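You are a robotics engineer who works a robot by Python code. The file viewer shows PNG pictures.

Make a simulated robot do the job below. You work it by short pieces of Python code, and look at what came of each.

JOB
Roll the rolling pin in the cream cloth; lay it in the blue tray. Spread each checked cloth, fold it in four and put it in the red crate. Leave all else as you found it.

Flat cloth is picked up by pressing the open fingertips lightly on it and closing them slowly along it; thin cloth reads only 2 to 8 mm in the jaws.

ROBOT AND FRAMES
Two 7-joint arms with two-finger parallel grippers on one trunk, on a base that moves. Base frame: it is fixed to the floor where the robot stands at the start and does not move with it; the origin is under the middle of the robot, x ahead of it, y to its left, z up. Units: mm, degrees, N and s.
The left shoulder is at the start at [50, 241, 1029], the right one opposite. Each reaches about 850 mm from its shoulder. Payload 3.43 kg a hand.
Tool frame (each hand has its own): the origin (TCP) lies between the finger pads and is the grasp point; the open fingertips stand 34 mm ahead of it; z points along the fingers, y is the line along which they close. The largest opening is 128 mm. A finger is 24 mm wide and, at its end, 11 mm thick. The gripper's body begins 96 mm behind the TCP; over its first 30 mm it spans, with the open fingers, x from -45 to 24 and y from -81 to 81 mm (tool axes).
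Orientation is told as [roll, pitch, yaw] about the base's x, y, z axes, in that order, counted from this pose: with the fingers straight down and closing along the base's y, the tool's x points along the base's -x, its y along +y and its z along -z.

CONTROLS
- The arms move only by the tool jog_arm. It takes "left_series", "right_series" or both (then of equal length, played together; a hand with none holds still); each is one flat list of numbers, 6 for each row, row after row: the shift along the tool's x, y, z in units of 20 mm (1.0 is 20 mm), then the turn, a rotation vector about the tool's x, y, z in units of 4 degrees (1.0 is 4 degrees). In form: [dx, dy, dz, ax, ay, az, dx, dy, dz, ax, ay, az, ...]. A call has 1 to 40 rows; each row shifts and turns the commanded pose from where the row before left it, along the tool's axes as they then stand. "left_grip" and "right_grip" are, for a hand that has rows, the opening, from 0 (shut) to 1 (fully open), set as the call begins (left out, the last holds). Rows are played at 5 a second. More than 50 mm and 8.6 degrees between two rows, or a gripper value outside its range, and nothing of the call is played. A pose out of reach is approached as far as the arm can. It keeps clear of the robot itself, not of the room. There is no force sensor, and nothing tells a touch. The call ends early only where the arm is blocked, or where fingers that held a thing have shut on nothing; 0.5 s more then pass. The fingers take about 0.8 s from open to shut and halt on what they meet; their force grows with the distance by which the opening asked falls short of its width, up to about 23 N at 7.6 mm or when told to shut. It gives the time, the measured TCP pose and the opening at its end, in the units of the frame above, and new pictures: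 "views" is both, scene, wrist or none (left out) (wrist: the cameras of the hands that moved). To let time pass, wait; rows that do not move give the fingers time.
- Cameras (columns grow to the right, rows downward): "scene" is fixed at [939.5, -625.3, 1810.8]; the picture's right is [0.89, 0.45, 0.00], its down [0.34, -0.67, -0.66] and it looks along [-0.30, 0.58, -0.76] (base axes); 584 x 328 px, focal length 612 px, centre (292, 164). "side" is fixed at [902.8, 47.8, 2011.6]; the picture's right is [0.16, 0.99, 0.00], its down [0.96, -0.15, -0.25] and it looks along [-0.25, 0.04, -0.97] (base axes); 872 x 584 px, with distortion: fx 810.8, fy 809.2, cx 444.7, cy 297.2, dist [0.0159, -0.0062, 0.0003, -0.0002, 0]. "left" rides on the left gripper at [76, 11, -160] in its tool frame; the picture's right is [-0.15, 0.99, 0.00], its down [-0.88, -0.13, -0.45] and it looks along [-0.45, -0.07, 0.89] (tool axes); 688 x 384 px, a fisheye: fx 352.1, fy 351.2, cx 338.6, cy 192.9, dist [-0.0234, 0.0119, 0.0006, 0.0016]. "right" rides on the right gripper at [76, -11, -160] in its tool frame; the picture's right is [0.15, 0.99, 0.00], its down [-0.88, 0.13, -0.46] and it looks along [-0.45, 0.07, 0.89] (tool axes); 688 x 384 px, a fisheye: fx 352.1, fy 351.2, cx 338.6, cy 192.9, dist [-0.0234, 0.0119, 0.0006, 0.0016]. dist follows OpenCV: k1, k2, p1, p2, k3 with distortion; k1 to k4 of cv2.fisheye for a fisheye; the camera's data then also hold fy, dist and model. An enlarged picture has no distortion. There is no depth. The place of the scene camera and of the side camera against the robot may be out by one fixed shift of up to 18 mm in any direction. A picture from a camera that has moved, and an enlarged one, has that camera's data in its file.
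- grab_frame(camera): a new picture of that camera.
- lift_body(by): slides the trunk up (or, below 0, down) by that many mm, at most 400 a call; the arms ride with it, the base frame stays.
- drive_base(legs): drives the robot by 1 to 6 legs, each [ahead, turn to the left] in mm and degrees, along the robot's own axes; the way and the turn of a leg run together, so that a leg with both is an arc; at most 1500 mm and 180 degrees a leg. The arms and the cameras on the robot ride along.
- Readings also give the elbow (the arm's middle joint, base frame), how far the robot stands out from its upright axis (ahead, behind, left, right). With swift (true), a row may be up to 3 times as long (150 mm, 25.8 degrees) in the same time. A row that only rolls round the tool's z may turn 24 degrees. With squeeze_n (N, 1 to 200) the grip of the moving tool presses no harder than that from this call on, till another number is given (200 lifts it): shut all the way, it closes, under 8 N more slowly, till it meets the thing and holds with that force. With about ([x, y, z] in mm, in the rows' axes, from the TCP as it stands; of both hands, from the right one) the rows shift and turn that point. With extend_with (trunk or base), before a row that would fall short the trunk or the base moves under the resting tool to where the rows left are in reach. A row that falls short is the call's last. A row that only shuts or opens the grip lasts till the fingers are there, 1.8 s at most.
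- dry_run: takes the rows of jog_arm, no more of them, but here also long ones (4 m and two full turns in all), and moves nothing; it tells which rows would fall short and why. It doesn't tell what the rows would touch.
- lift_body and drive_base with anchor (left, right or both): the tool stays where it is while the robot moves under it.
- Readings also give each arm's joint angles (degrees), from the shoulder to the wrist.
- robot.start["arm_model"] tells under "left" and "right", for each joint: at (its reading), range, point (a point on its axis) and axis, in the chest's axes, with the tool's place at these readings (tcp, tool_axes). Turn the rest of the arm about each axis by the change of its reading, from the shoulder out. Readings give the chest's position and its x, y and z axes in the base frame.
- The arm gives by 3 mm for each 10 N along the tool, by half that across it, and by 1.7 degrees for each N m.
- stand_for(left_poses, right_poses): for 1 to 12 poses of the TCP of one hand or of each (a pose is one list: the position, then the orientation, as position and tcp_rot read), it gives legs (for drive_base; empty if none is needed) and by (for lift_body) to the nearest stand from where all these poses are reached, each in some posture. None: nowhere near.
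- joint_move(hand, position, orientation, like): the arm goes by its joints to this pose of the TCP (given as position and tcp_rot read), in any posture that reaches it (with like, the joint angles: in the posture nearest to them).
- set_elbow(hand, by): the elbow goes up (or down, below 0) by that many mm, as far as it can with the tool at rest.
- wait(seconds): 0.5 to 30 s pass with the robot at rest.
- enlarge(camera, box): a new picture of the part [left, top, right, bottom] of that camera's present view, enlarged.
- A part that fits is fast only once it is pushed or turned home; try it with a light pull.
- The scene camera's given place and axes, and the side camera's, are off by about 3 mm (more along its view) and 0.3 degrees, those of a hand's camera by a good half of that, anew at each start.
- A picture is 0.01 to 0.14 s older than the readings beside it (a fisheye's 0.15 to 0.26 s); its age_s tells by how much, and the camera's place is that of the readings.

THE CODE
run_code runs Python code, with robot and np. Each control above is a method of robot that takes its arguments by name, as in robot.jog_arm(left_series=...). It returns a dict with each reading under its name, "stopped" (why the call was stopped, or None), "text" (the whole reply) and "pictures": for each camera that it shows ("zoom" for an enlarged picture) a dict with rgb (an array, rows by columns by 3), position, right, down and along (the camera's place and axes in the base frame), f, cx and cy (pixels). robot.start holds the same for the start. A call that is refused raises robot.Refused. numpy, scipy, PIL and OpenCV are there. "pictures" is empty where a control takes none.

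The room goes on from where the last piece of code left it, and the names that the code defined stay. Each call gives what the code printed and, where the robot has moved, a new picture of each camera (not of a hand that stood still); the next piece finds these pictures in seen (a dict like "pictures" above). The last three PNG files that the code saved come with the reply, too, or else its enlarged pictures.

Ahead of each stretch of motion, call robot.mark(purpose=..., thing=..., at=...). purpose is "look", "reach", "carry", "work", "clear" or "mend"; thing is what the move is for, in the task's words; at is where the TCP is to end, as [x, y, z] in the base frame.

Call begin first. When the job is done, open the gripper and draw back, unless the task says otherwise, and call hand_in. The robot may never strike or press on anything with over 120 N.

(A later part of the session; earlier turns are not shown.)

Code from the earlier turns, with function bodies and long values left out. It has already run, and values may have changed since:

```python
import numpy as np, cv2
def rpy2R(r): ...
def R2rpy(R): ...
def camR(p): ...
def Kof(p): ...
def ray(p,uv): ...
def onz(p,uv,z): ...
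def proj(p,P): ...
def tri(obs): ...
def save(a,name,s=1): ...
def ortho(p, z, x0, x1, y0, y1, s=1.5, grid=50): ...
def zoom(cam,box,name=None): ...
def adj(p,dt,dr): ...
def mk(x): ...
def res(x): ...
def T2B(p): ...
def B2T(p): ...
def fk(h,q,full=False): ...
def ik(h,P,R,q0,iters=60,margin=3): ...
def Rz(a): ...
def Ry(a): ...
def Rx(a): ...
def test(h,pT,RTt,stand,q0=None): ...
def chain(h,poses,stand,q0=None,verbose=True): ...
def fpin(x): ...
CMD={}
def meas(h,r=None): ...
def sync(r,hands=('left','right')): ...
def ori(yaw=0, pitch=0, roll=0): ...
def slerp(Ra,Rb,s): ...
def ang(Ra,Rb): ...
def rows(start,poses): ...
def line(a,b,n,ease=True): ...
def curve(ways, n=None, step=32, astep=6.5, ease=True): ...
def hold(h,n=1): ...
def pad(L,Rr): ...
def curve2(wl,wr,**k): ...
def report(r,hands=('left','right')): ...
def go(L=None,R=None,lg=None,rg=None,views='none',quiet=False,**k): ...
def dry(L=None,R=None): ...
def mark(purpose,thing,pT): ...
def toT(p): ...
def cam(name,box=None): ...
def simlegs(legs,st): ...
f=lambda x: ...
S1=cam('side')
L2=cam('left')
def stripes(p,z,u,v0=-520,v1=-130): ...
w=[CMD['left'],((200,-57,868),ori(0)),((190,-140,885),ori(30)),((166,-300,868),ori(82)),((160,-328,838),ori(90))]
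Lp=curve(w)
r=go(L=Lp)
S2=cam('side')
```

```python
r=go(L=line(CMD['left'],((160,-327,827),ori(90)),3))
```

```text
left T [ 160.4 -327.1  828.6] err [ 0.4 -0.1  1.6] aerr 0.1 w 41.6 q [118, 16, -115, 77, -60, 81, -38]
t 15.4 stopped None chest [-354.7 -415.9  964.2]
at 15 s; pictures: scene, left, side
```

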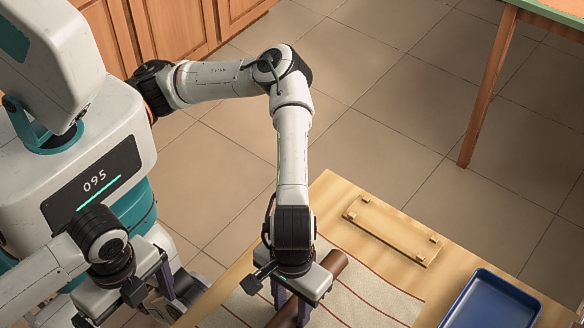

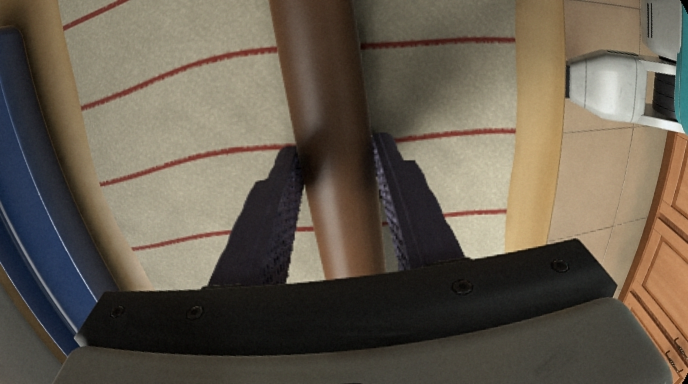

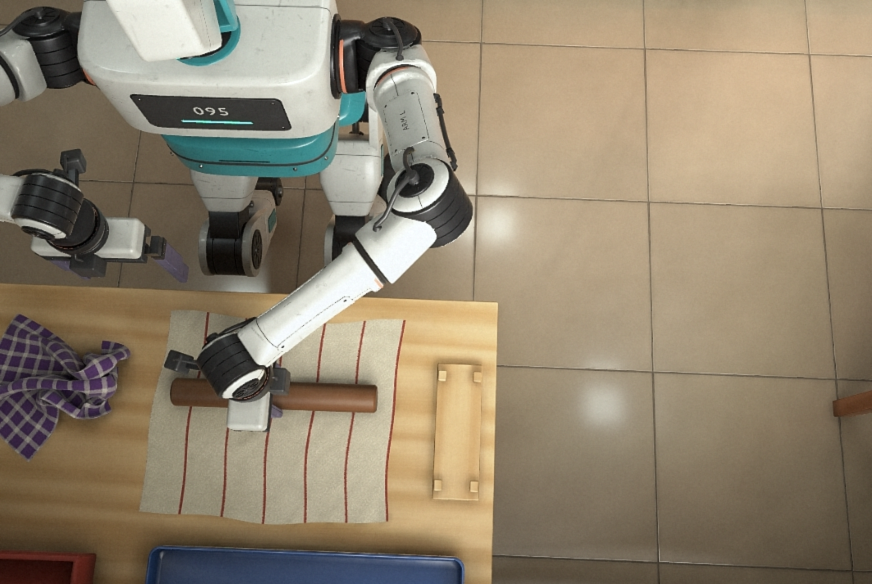

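```python
mark('clear','rolling pin',(160,-327,875))
r=go(L=hold('left'),lg=56)
r=go(L=line(CMD['left'],((158,-320,872),ori(90)),3),quiet=True)
mark('reach','cream cloth',(60,-210,817))
wl=[CMD['left'],((110,-250,875),ori(90)),((61,-208,845),ori(90))]
wr=[CMD['right'],((30,-490,885),ori(-55)),((59,-444,845),ori(-90))]
Lp,Rp=curve2(wl,wr); print(len(Lp)); dry(Lp,Rp)
r=go(Lp,Rp,lg=36,rg=36)
L3=cam('left');R3=cam('right');S3=cam('side')
save(np.vstack([ortho(p,784,0,200,-540,-100,s=2.0) for p in (L3,R3,S3)]),'a.png')
```

```text
left T [ 160.6 -327.3  826.1] err [ 0.6 -0.3 -0.9] aerr 0.1 w 55.6 q [118, 16, -115, 77, -60, 81, -38]
t 16.1 stopped None chest [-354.5 -415.8  964. ]
15
every row is in reach
left T [  61.6 -208.4  844.4] err [ 0.6 -0.4 -0.6] aerr 0.2 w 35.6 q [129, 44, -118, 109, -63, 83, -34]
right T [  58.8 -444.2  844.1] err [-0.2 -0.2 -0.9] aerr 0.1 w 36.5 q [121, 17, -106, 97, -61, 82, -16]
t 20.6 stopped None chest [-354.6 -416.   963.7]
at 21 s; pictures: scene, right, left, side, a.png
```

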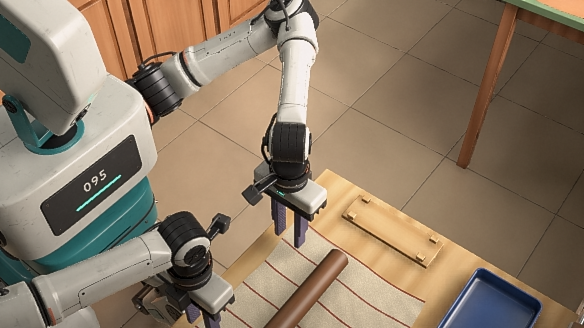

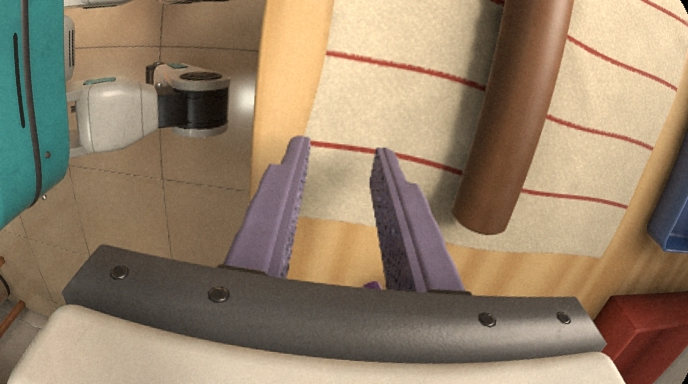

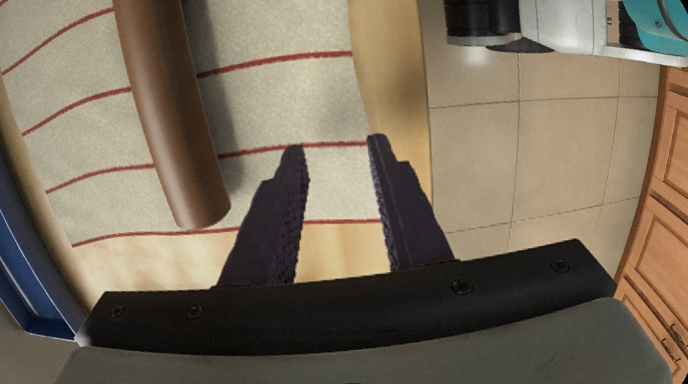

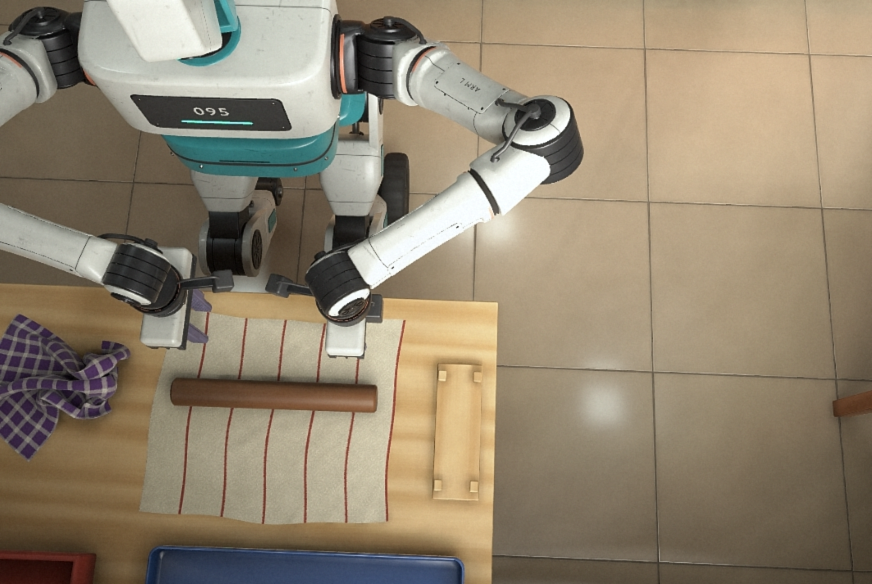

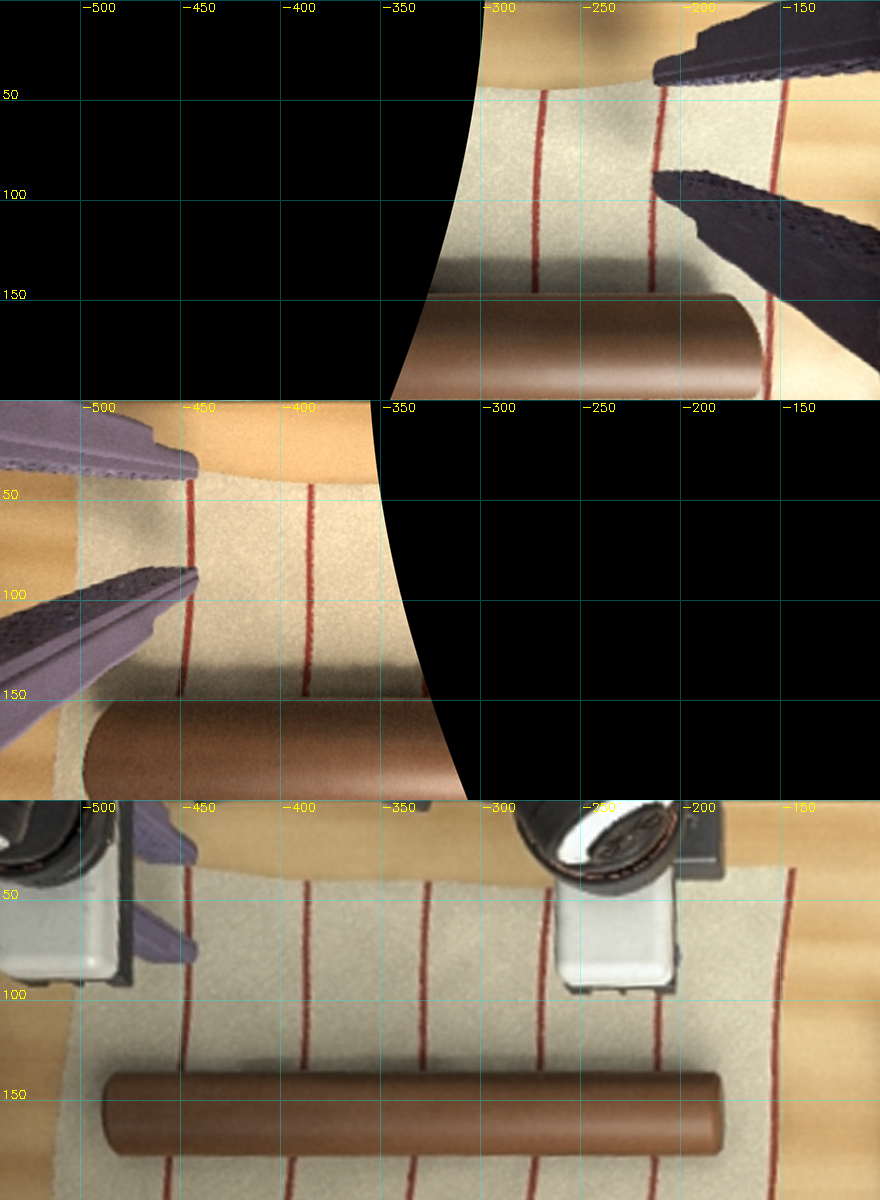

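```python
r=go(line(CMD['left'],((62.5,-208,816.5),ori(90)),4),line(CMD['right'],((59.7,-444,816.5),ori(-90)),4))
```

```text
left T [  62.9 -208.2  815.6] err [ 0.4 -0.2 -0.9] aerr 0.1 w 35.6 q [127, 44, -120, 110, -66, 79, -33]
right T [  59.  -444.2  815.4] err [-0.7 -0.2 -1.1] aerr 0.1 w 36.5 q [118, 17, -108, 99, -64, 78, -15]
t 21.8 stopped None chest [-354.6 -415.8  964.3]
at 22 s; pictures: scene, right, left, side
```

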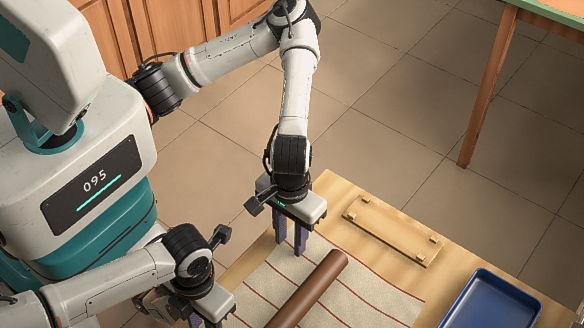

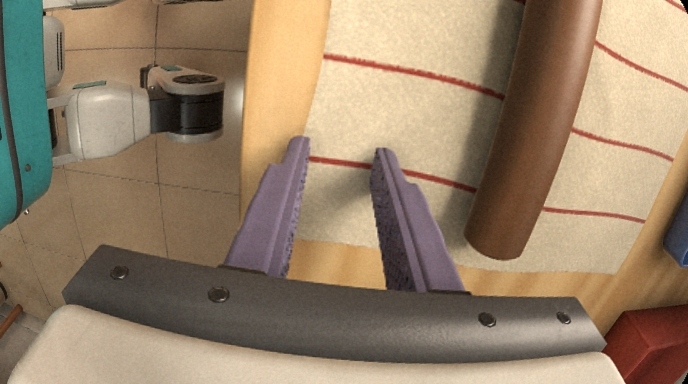

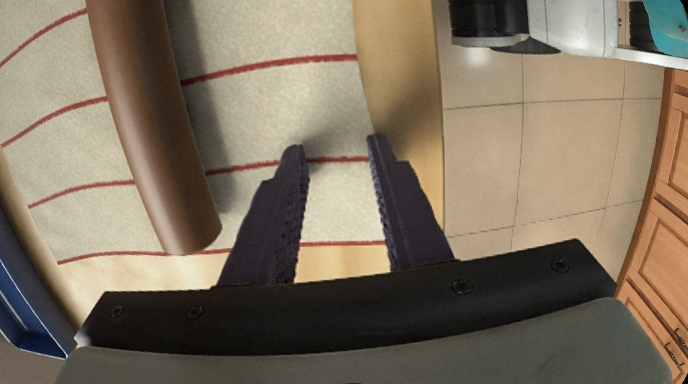

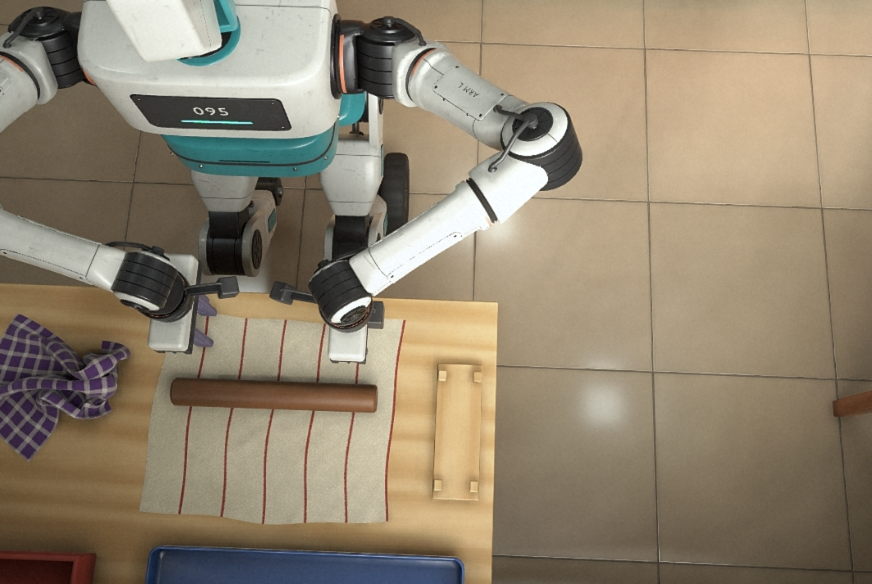

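```python
r=go([((62.5,-208,814.3),ori(90))],[((59.7,-444,814.3),ori(-90))])
save(np.hstack([cam('left',[260,100,420,220])['rgb'],cam('right',[260,100,420,220])['rgb']]),'a.png')
```

```text
left T [  62.9 -208.2  815.2] err [ 0.4 -0.2  0.9] aerr 0.2 w 35.6 q [127, 44, -120, 110, -66, 79, -33]
right T [  59.4 -443.9  815.2] err [-0.3  0.1  0.9] aerr 0.1 w 26.7 q [118, 17, -108, 98, -64, 78, -15]
t 22.6 stopped None chest [-354.9 -415.9  964.4]
at 23 s; pictures: scene, side, a.png
```

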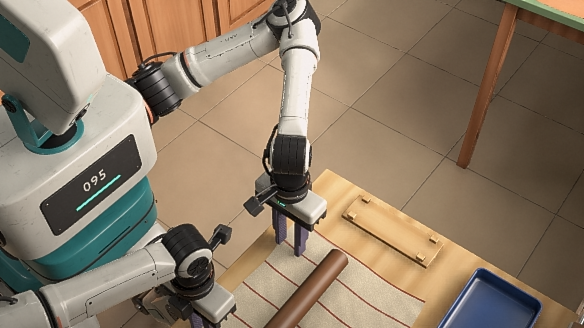

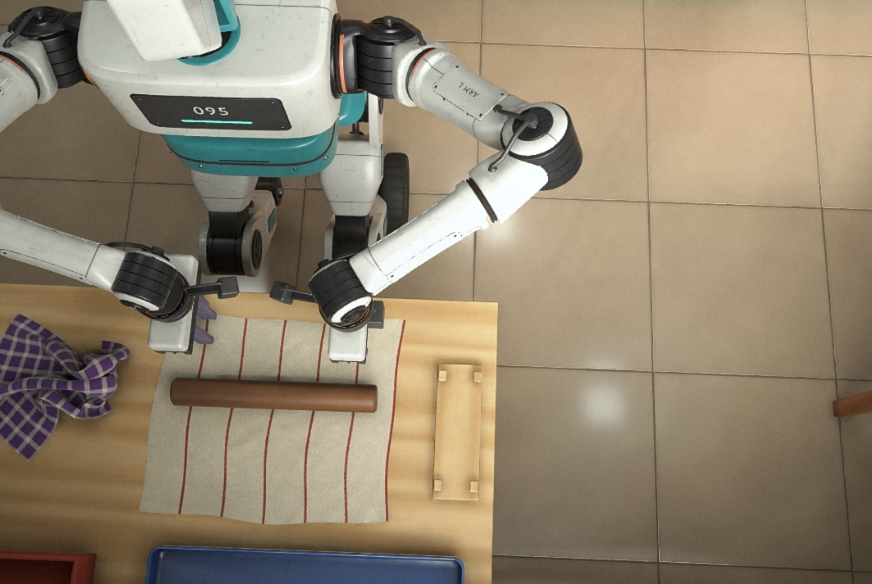

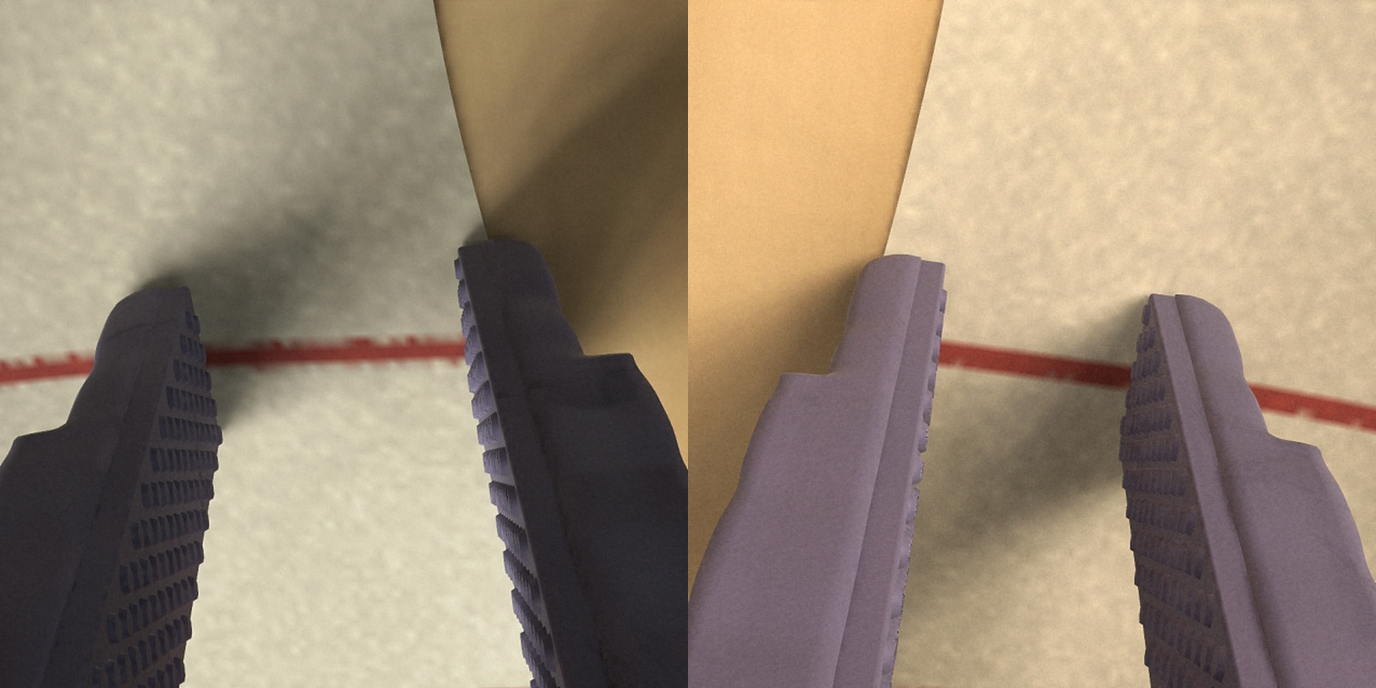

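```python
Lp=line(CMD['left'],((76,-208,815.0),ori(90)),5,ease=False); Rp=line(CMD['right'],((69,-444,815.0),ori(-90)),5,ease=False)
r=go(Lp,Rp,lg=0,rg=0,squeeze_n=7)
save(np.hstack([cam('left',[240,80,440,240])['rgb'],cam('right',[240,80,440,240])['rgb']]),'a.png')
```

```text
left T [  76.2 -208.6  815.1] err [ 0.2 -0.6  0.1] aerr 0.2 w 15.9 q [126, 42, -120, 107, -66, 80, -35]
right T [  69.4 -444.   815.2] err [0.4 0.  0.2] aerr 0.2 w 18.9 q [118, 16, -108, 96, -64, 79, -16]
t 24.2 stopped None chest [-354.7 -415.9  964.3]
at 24 s; pictures: scene, right, left, side, a.png
```

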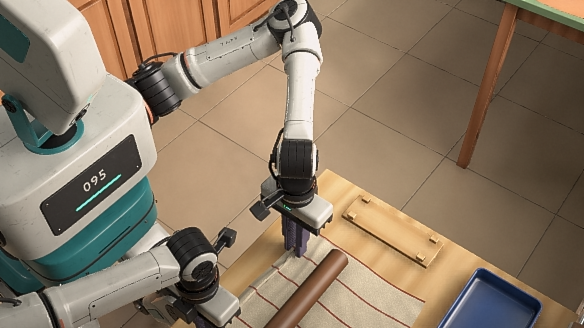

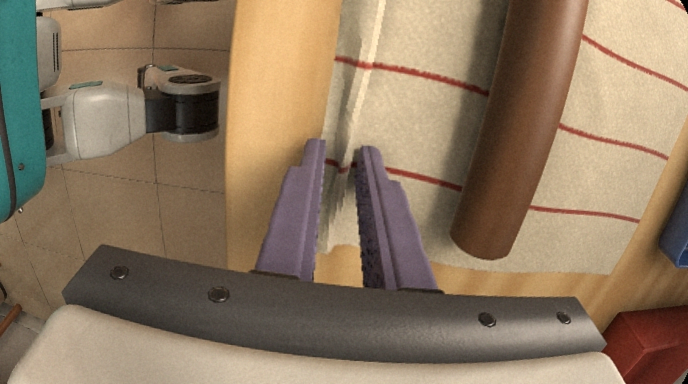

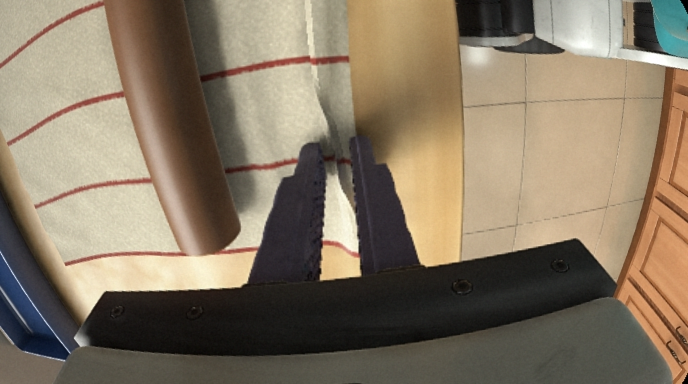

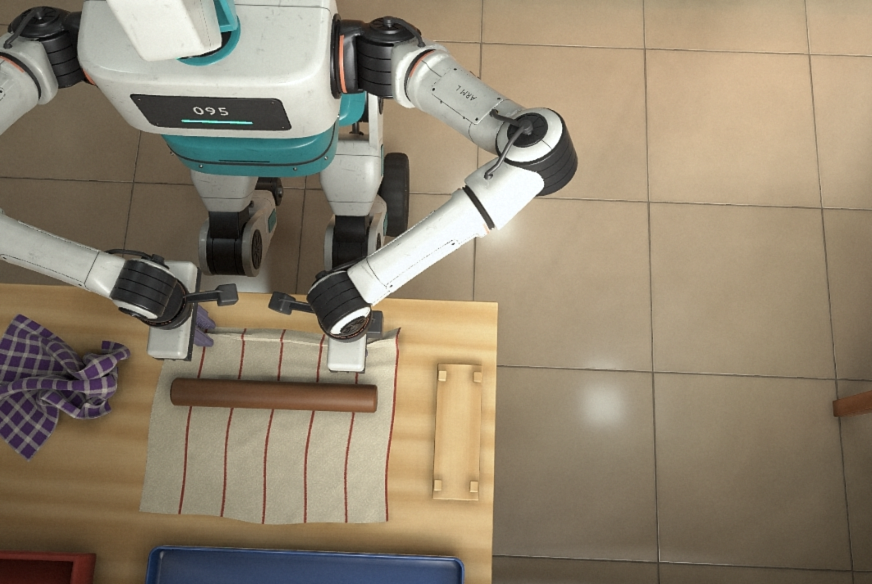

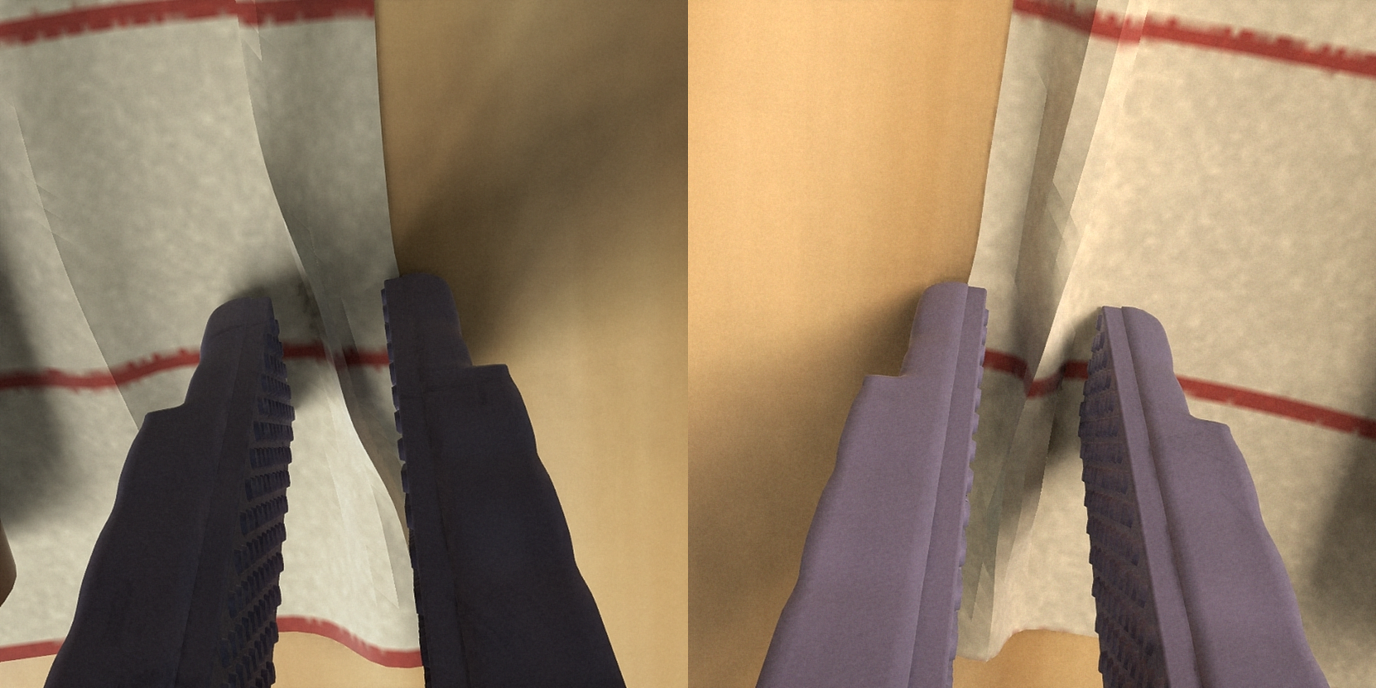

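```python
r=go(hold('left'),hold('right'),lg=0,rg=0,squeeze_n=200)
save(np.hstack([cam('left',[240,80,440,240])['rgb'],cam('right',[240,80,440,240])['rgb']]),'a.png')
```

```text
left T [  76.6 -208.6  815.5] err [ 0.6 -0.6  0.5] aerr 0.3 w 2.2 q [126, 42, -120, 107, -66, 79, -35]
right T [  69.1 -443.8  815.4] err [0.1 0.2 0.4] aerr 0.1 w 1.9 q [118, 16, -108, 96, -64, 79, -16]
t 25.5 stopped None chest [-354.7 -416.   964.3]
at 26 s; pictures: scene, right, left, side, a.png
```

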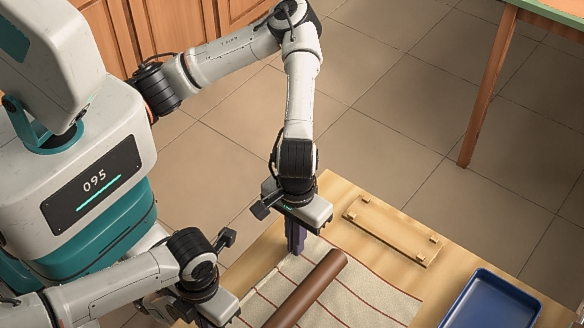

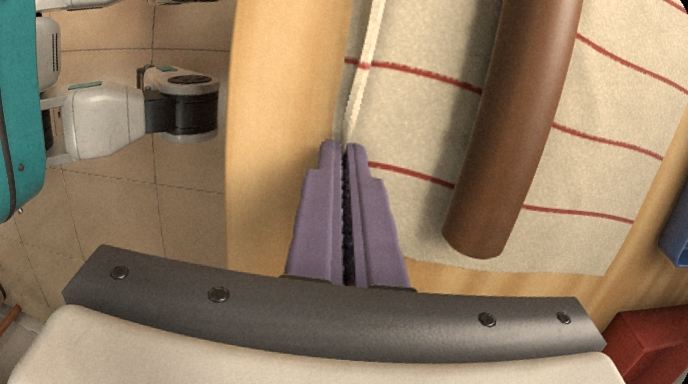

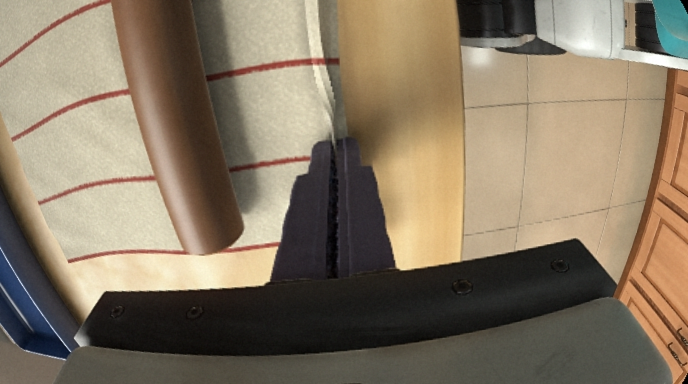

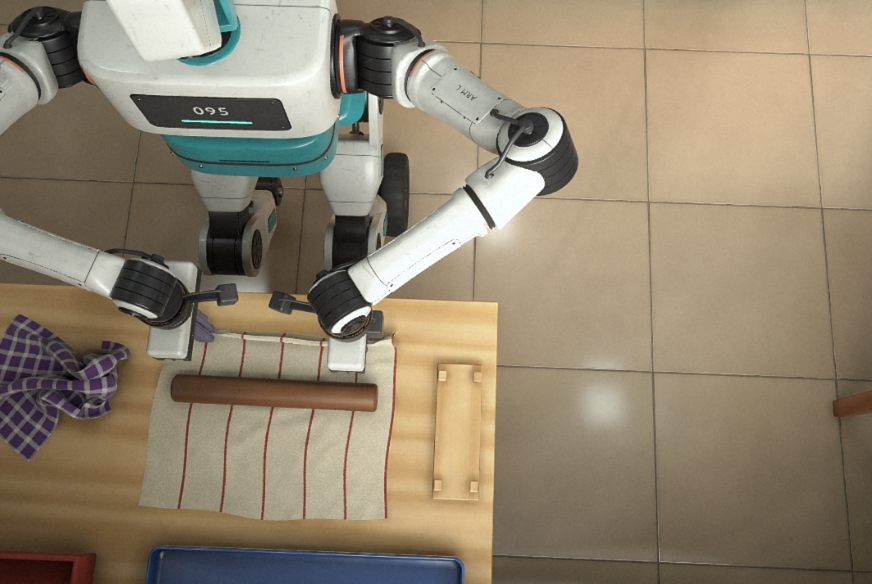

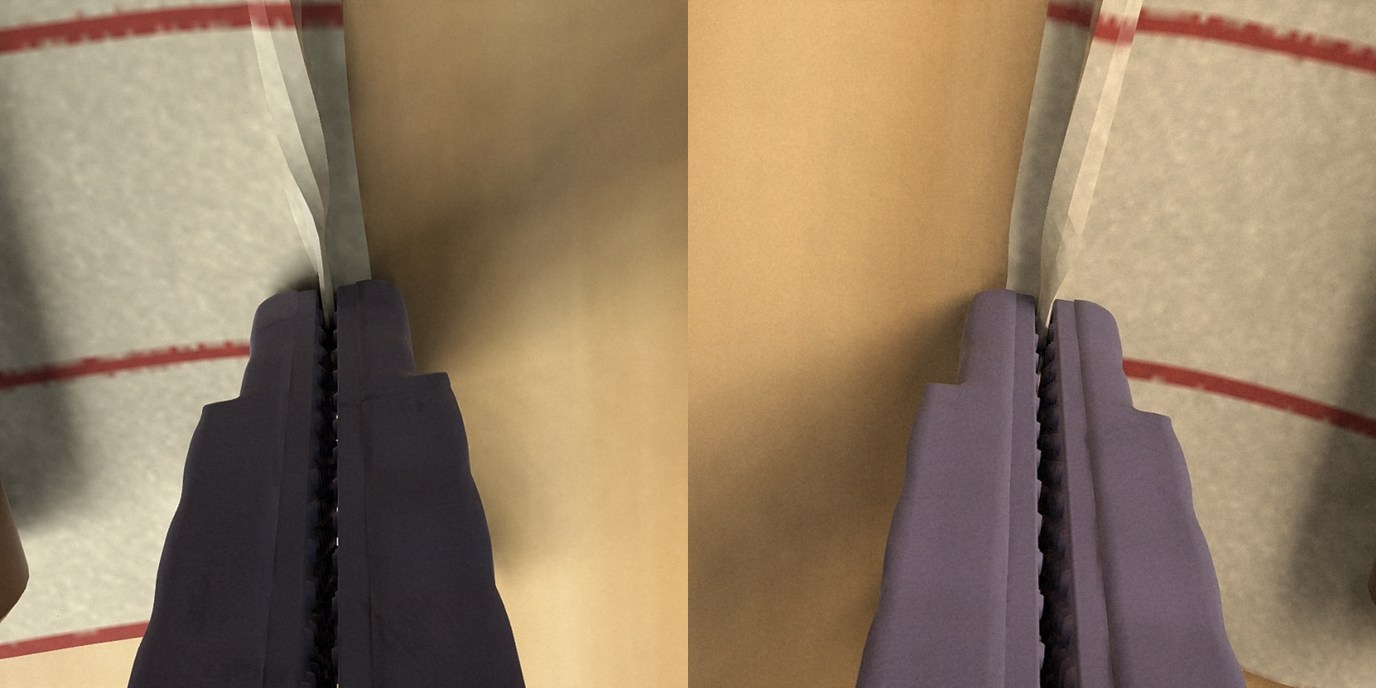

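```python
mark('work','cream cloth',(209,-208,853))
def arc(h,c,v,yaw):
    pts=[(-76,0),(-58,28),(-22,44),(10,39),(35,29),(52,16)]
    return [CMD[h]]+[((c+a,v,804.5+34+b),ori(yaw)) for a,b in pts]
Lp,Rp=curve2(arc('left',158,-209,90),arc('right',155,-443,-90),step=13); print(len(Lp)); dry(Lp,Rp)
r=go(Lp,Rp)
```

```text
15
every row is in reach
left T [ 210.1 -209.1  852.6] err [ 0.1 -0.1 -1.9] aerr 0.2 w 2.2 q [117, 25, -116, 66, -63, 88, -56]
right T [ 206.6 -442.7  853.2] err [-0.4  0.3 -1.3] aerr 0.2 w 1.9 q [111, 3, -107, 52, -64, 92, -43]
t 29.0 stopped None chest [-354.5 -415.8  965. ]
at 29 s; pictures: scene, right, left, side
```

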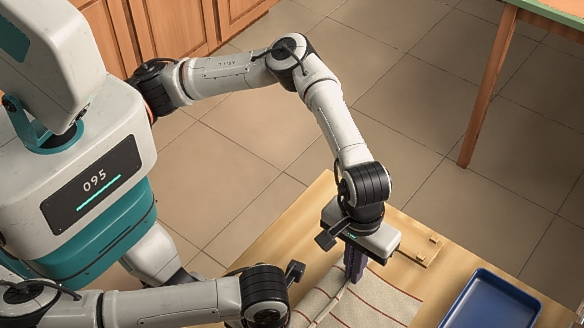

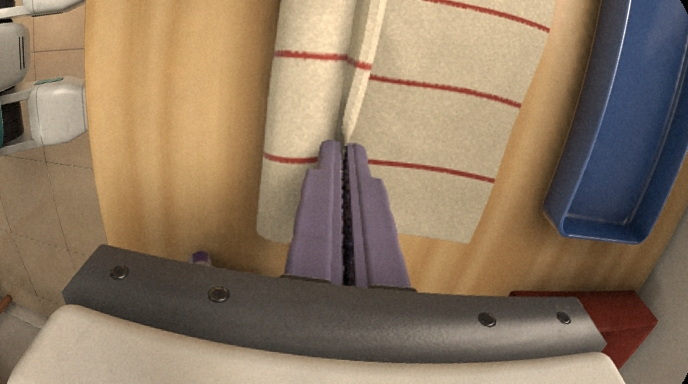

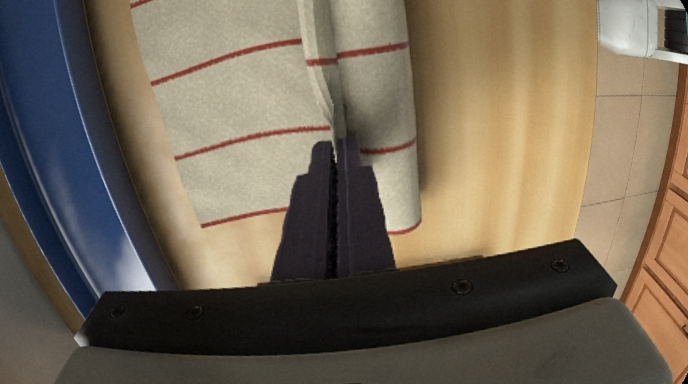

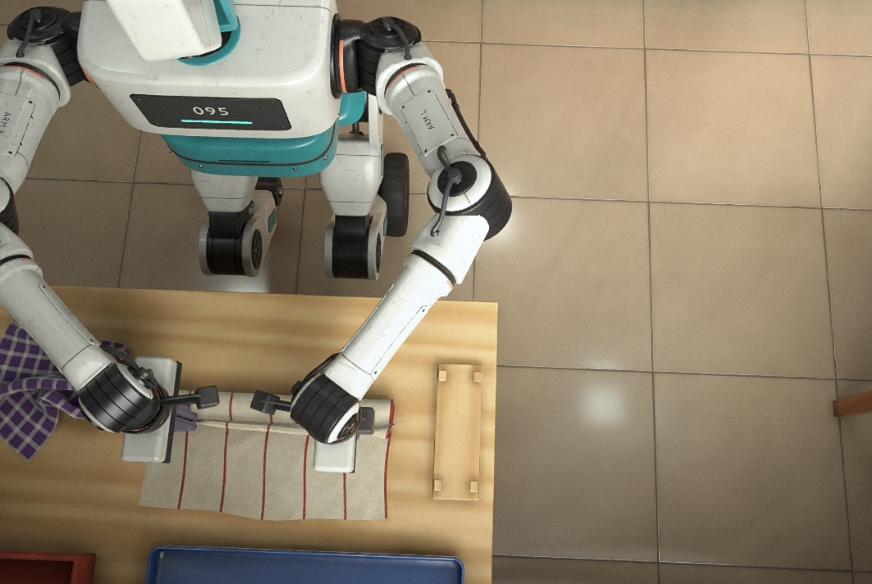

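```python
mark('clear','cream cloth',(200,-215,895))
def rel(h,du=12,dz=0): p,R=CMD[h]; return line(CMD[h],(p+[du,0,dz],R),2,ease=False)
r=go(rel('left'),rel('right'),lg=26,rg=26)
wl=[CMD['left'],((222,-210,880),ori(90)),((195,-215,897),ori(70,8))]
wr=[CMD['right'],((219,-442,880),ori(-90)),((193,-438,897),ori(-70,8))]
Lp,Rp=curve2(wl,wr,step=20); r=go(Lp,Rp)
save(cam('side',[120,350,420,550]),'a.png')
```

```text
left T [ 221.6 -209.2  853.1] err [-0.4 -0.2 -1.4] aerr 0.1 w 26.2 q [116, 23, -116, 62, -63, 89, -58]
right T [ 218.5 -443.1  853. ] err [-0.5 -0.1 -1.5] aerr 0.2 w 25.9 q [110, 1, -107, 46, -64, 93, -46]
t 30.0 stopped None chest [-354.6 -415.8  965. ]
left T [ 195.2 -214.9  896.5] err [ 0.2  0.1 -0.5] aerr 0.2 w 26.2 q [124, 30, -114, 78, -66, 85, -69]
right T [ 193.4 -438.2  896. ] err [ 0.4 -0.2 -1. ] aerr 0.3 w 25.9 q [118, 7, -105, 65, -67, 88, -55]
t 31.4 stopped None chest [-354.4 -415.8  964.7]
at 31 s; pictures: scene, right, left, side, a.png
```

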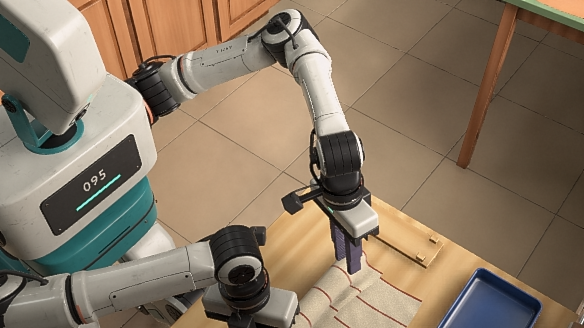

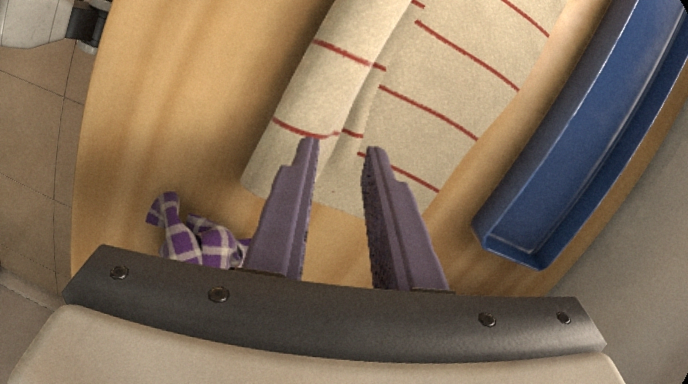

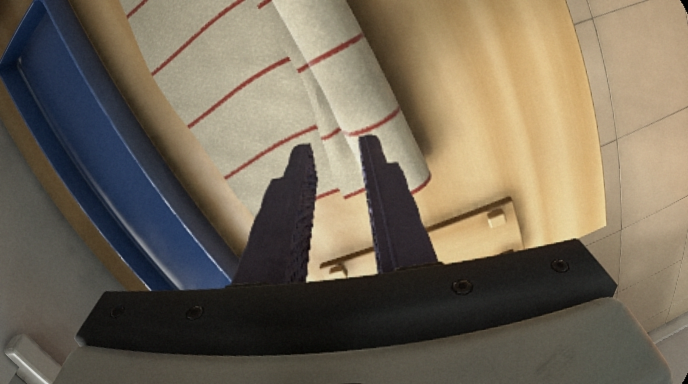

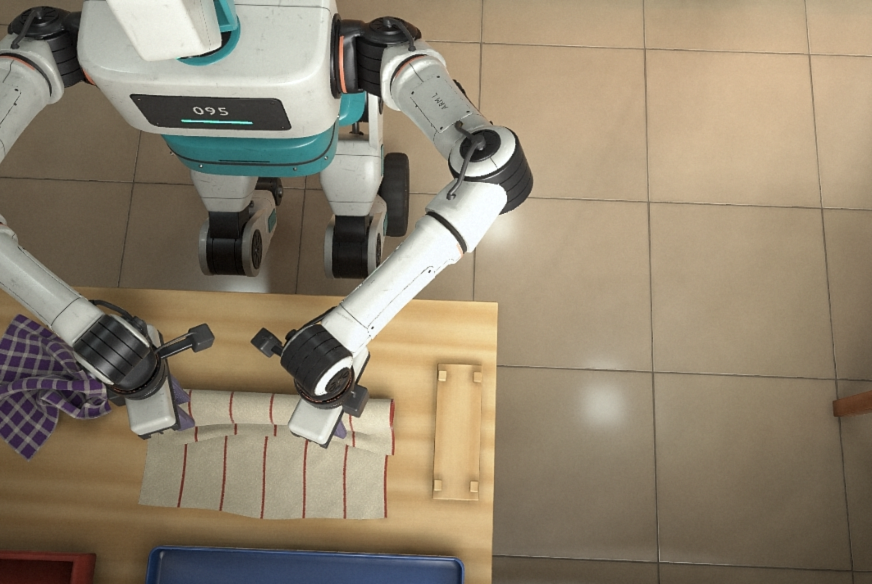

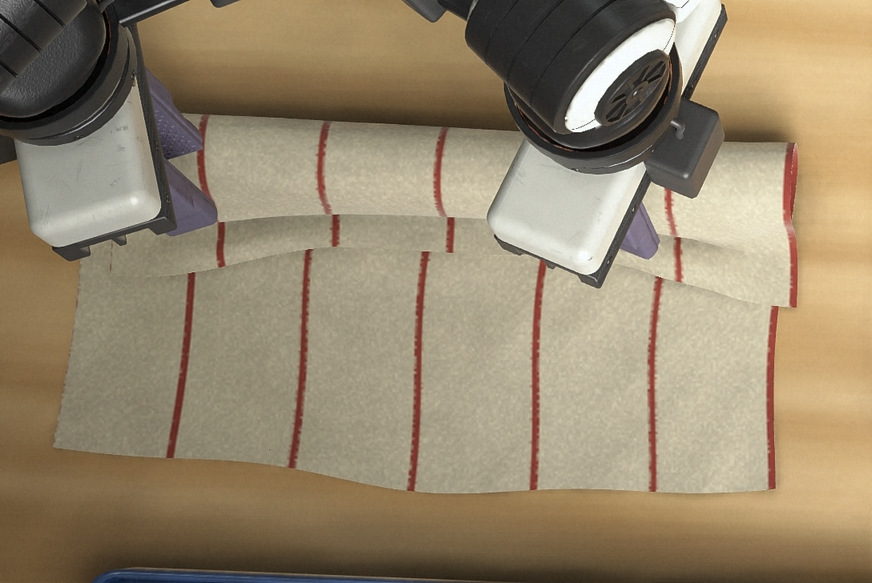

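```python
Z=cam('side',[120,350,420,550])
def sil_u(p,uv,zc,rho,side=+1):
    d=ray(p,uv)[0]; o=p['position']; t=(zc-o[2])/d[2]; q=o+d*t
    k=np.hypot(d[0],d[2])/abs(d[2]); return q[0]+side*rho*k,q[1]
for uv in [(205,114),(325,121),(443,127),(760,142)]: print(np.round(sil_u(Z,uv,803.5,23),1))
print('far edge',onz(Z,[(55,448),(172,458),(292,468),(412,490),(533,489),(652,491),(773,488)],784))
print('flap edge',onz(Z,[(220,266),(335,247),(450,252),(680,281),(795,306)],786))
def stroke(c0,v,th0,s_end,rho,Rb,zc,p0=52,p1=65,pre=1.0,ds=6):
    al=90-p1; out=[]
    nA=max(2,int(round(np.radians(al-th0)*Rb/5)))
    for i in range(nA+1):
        th=th0+(al-th0)*i/nA; c=c0+Rb*np.radians(th-th0); R=ori(0,p0+(p1-p0)*i/nA)
        E=np.array([c+(rho-pre)*np.sin(np.radians(th)),v,zc+(rho-pre)*np.cos(np.radians(th))])
        out.append((E-R@np.array([12,0,34.]),R))
    nB=int(round(s_end/ds)); P=out[-1][0]
    for i in range(1,nB+1):
        s=s_end*i/nB
        out.append((P+np.array([s,0,0])+R[:,2]*s*rho/Rb,R))
    return out,c+s_end
SL,ce=stroke(176,-228,-20,74,21.7,21.7,803); SR,_=stroke(174,-428,-20,74,21.7,21.7,803)
print(len(SL),ce,SL[0][0],SL[-1][0])
AL,AR=curve2([CMD['left'],(SL[0][0]+[0,0,25],ori(15,45)),(SL[0][0]+[0,0,8],SL[0][1])],[CMD['right'],(SR[0][0]+[0,0,25],ori(-15,45)),(SR[0][0]+[0,0,8],SR[0][1])])
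print(len(AL)); dry(AL+SL,AR+SR)
```

```text
[ 178.8 -452.1]
[ 180.  -390.8]
[ 180.8 -330.8]
[ 182.2 -169.7]
far edge [[ 322.3 -513.4  784. ]
 [ 324.9 -454.6  784. ]
 [ 327.4 -394.5  784. ]
 [ 335.6 -333.8  784. ]
 [ 332.8 -273.9  784. ]
 [ 331.5 -214.9  784. ]
 [ 327.8 -155.   784. ]]
flap edge [[ 230.1 -441.   786. ]
 [ 218.3 -383.8  786. ]
 [ 218.6 -325.2  786. ]
 [ 228.6 -207.6  786. ]
 [ 238.8 -148.7  786. ]]
16 267.04314014572464 [ 149.5 -228.   852.8] [ 317.1 -228.   815.7]
13
every row is in reach
at 31 s; pictures: scene, side, 070_zoom.png
```

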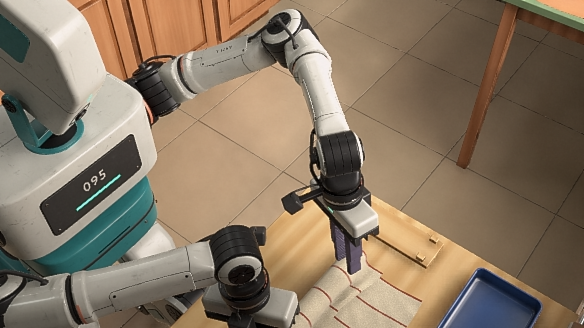

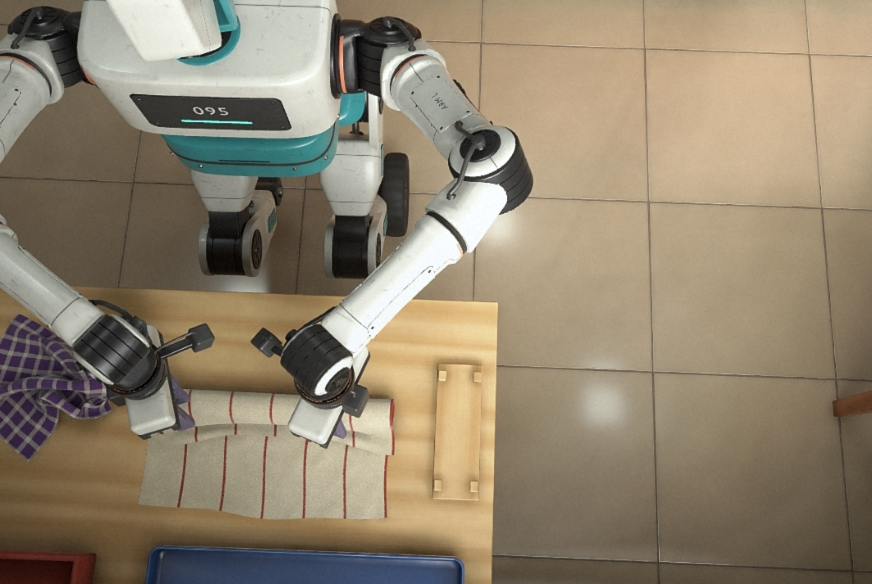

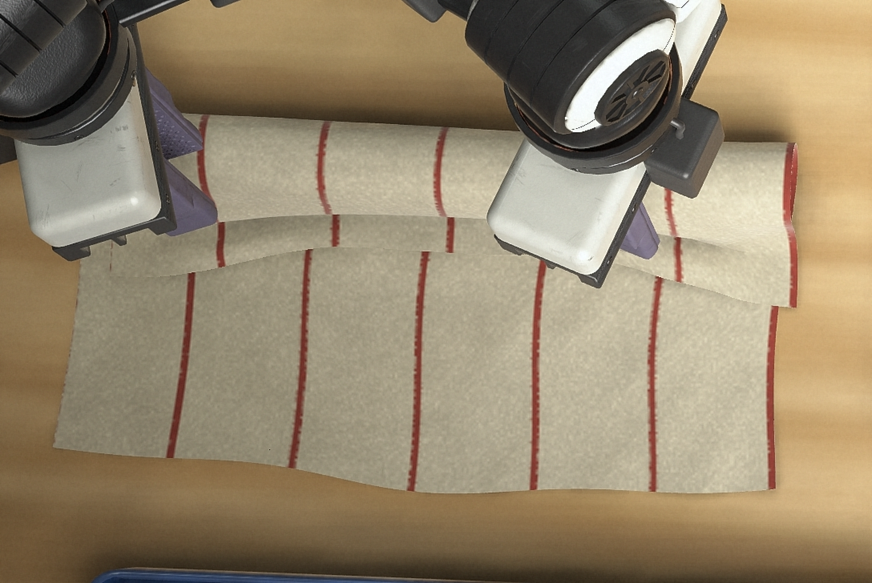

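```python
SL,ce=stroke(182.5,-228,-12,74,21.7,21.7,803); SR,_=stroke(180,-428,-12,74,21.7,21.7,803)
mark('reach','rolling pin in the cream cloth',SL[0][0])
AL,AR=curve2([CMD['left'],(SL[0][0]+[0,0,28],ori(12,45)),(SL[0][0]+[0,0,9],SL[0][1])],[CMD['right'],(SR[0][0]+[0,0,28],ori(-12,45)),(SR[0][0]+[0,0,9],SR[0][1])])
AL+=[(SL[0][0]+[0,0,4],SL[0][1]),SL[0]]; AR+=[(SR[0][0]+[0,0,4],SR[0][1]),SR[0]]
r=go(AL,AR,lg=60,rg=60)
```

```text
left T [ 158.9 -228.4  853.6] err [ 0.1 -0.4 -0. ] aerr 0.3 w 60.2 q [129, 46, -125, 132, -130, 65, -82]
right T [ 155.9 -427.9  853.4] err [-0.4  0.1 -0.2] aerr 0.2 w 59.9 q [128, 10, -119, 116, -117, 70, -64]
t 34.7 stopped None chest [-354.8 -415.9  963.9]
at 35 s; pictures: scene, right, left, side
```

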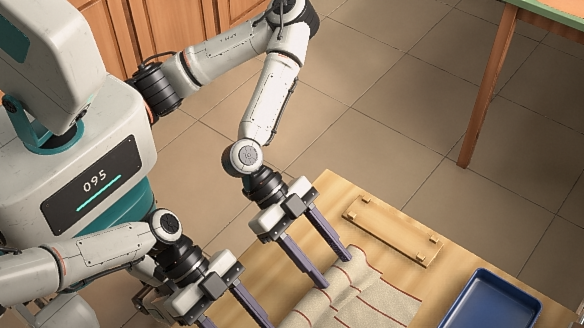

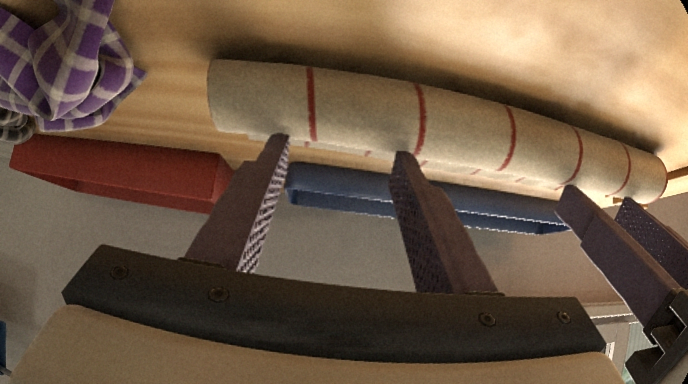

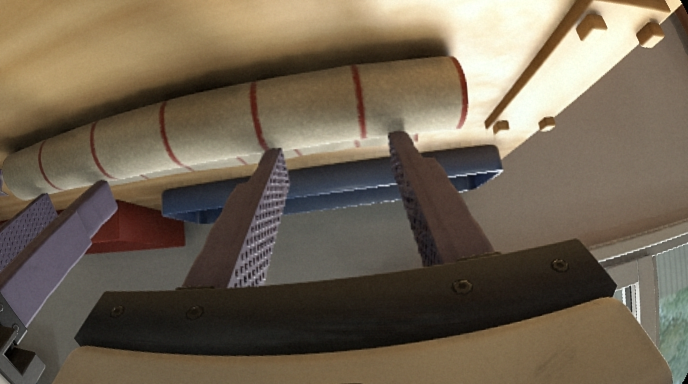

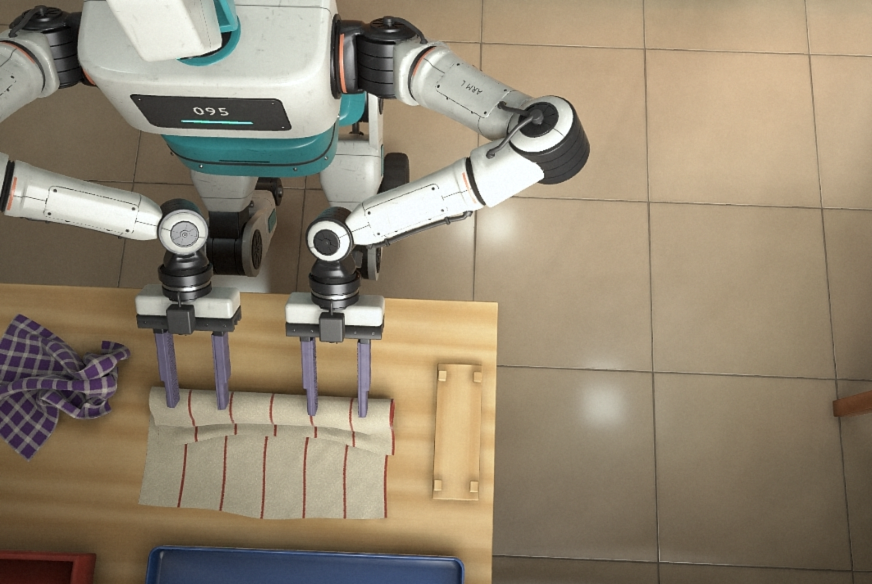

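```python
mark('work','rolling pin in the cream cloth',SL[-1][0])
dz=np.array([0,0,-0.4])
SL=[(p+dz,R) for p,R in SL]; SR=[(p+dz,R) for p,R in SR]
print(len(SL))
r=go(SL[1:10],SR[1:10])
save(cam('side',[120,350,420,550]),'a.png')
```

```text
16
left T [ 250.3 -228.3  831.4] err [ 0.2 -0.3  0.4] aerr 0.1 w 60.2 q [114, 41, -125, 118, -156, 62, -75]
right T [ 248.4 -428.2  831.9] err [ 0.9 -0.2  0.9] aerr 0.3 w 59.9 q [120, 4, -129, 104, -138, 67, -57]
t 36.9 stopped None chest [-355.  -415.9  965.1]
at 37 s; pictures: scene, right, left, side, a.png
```

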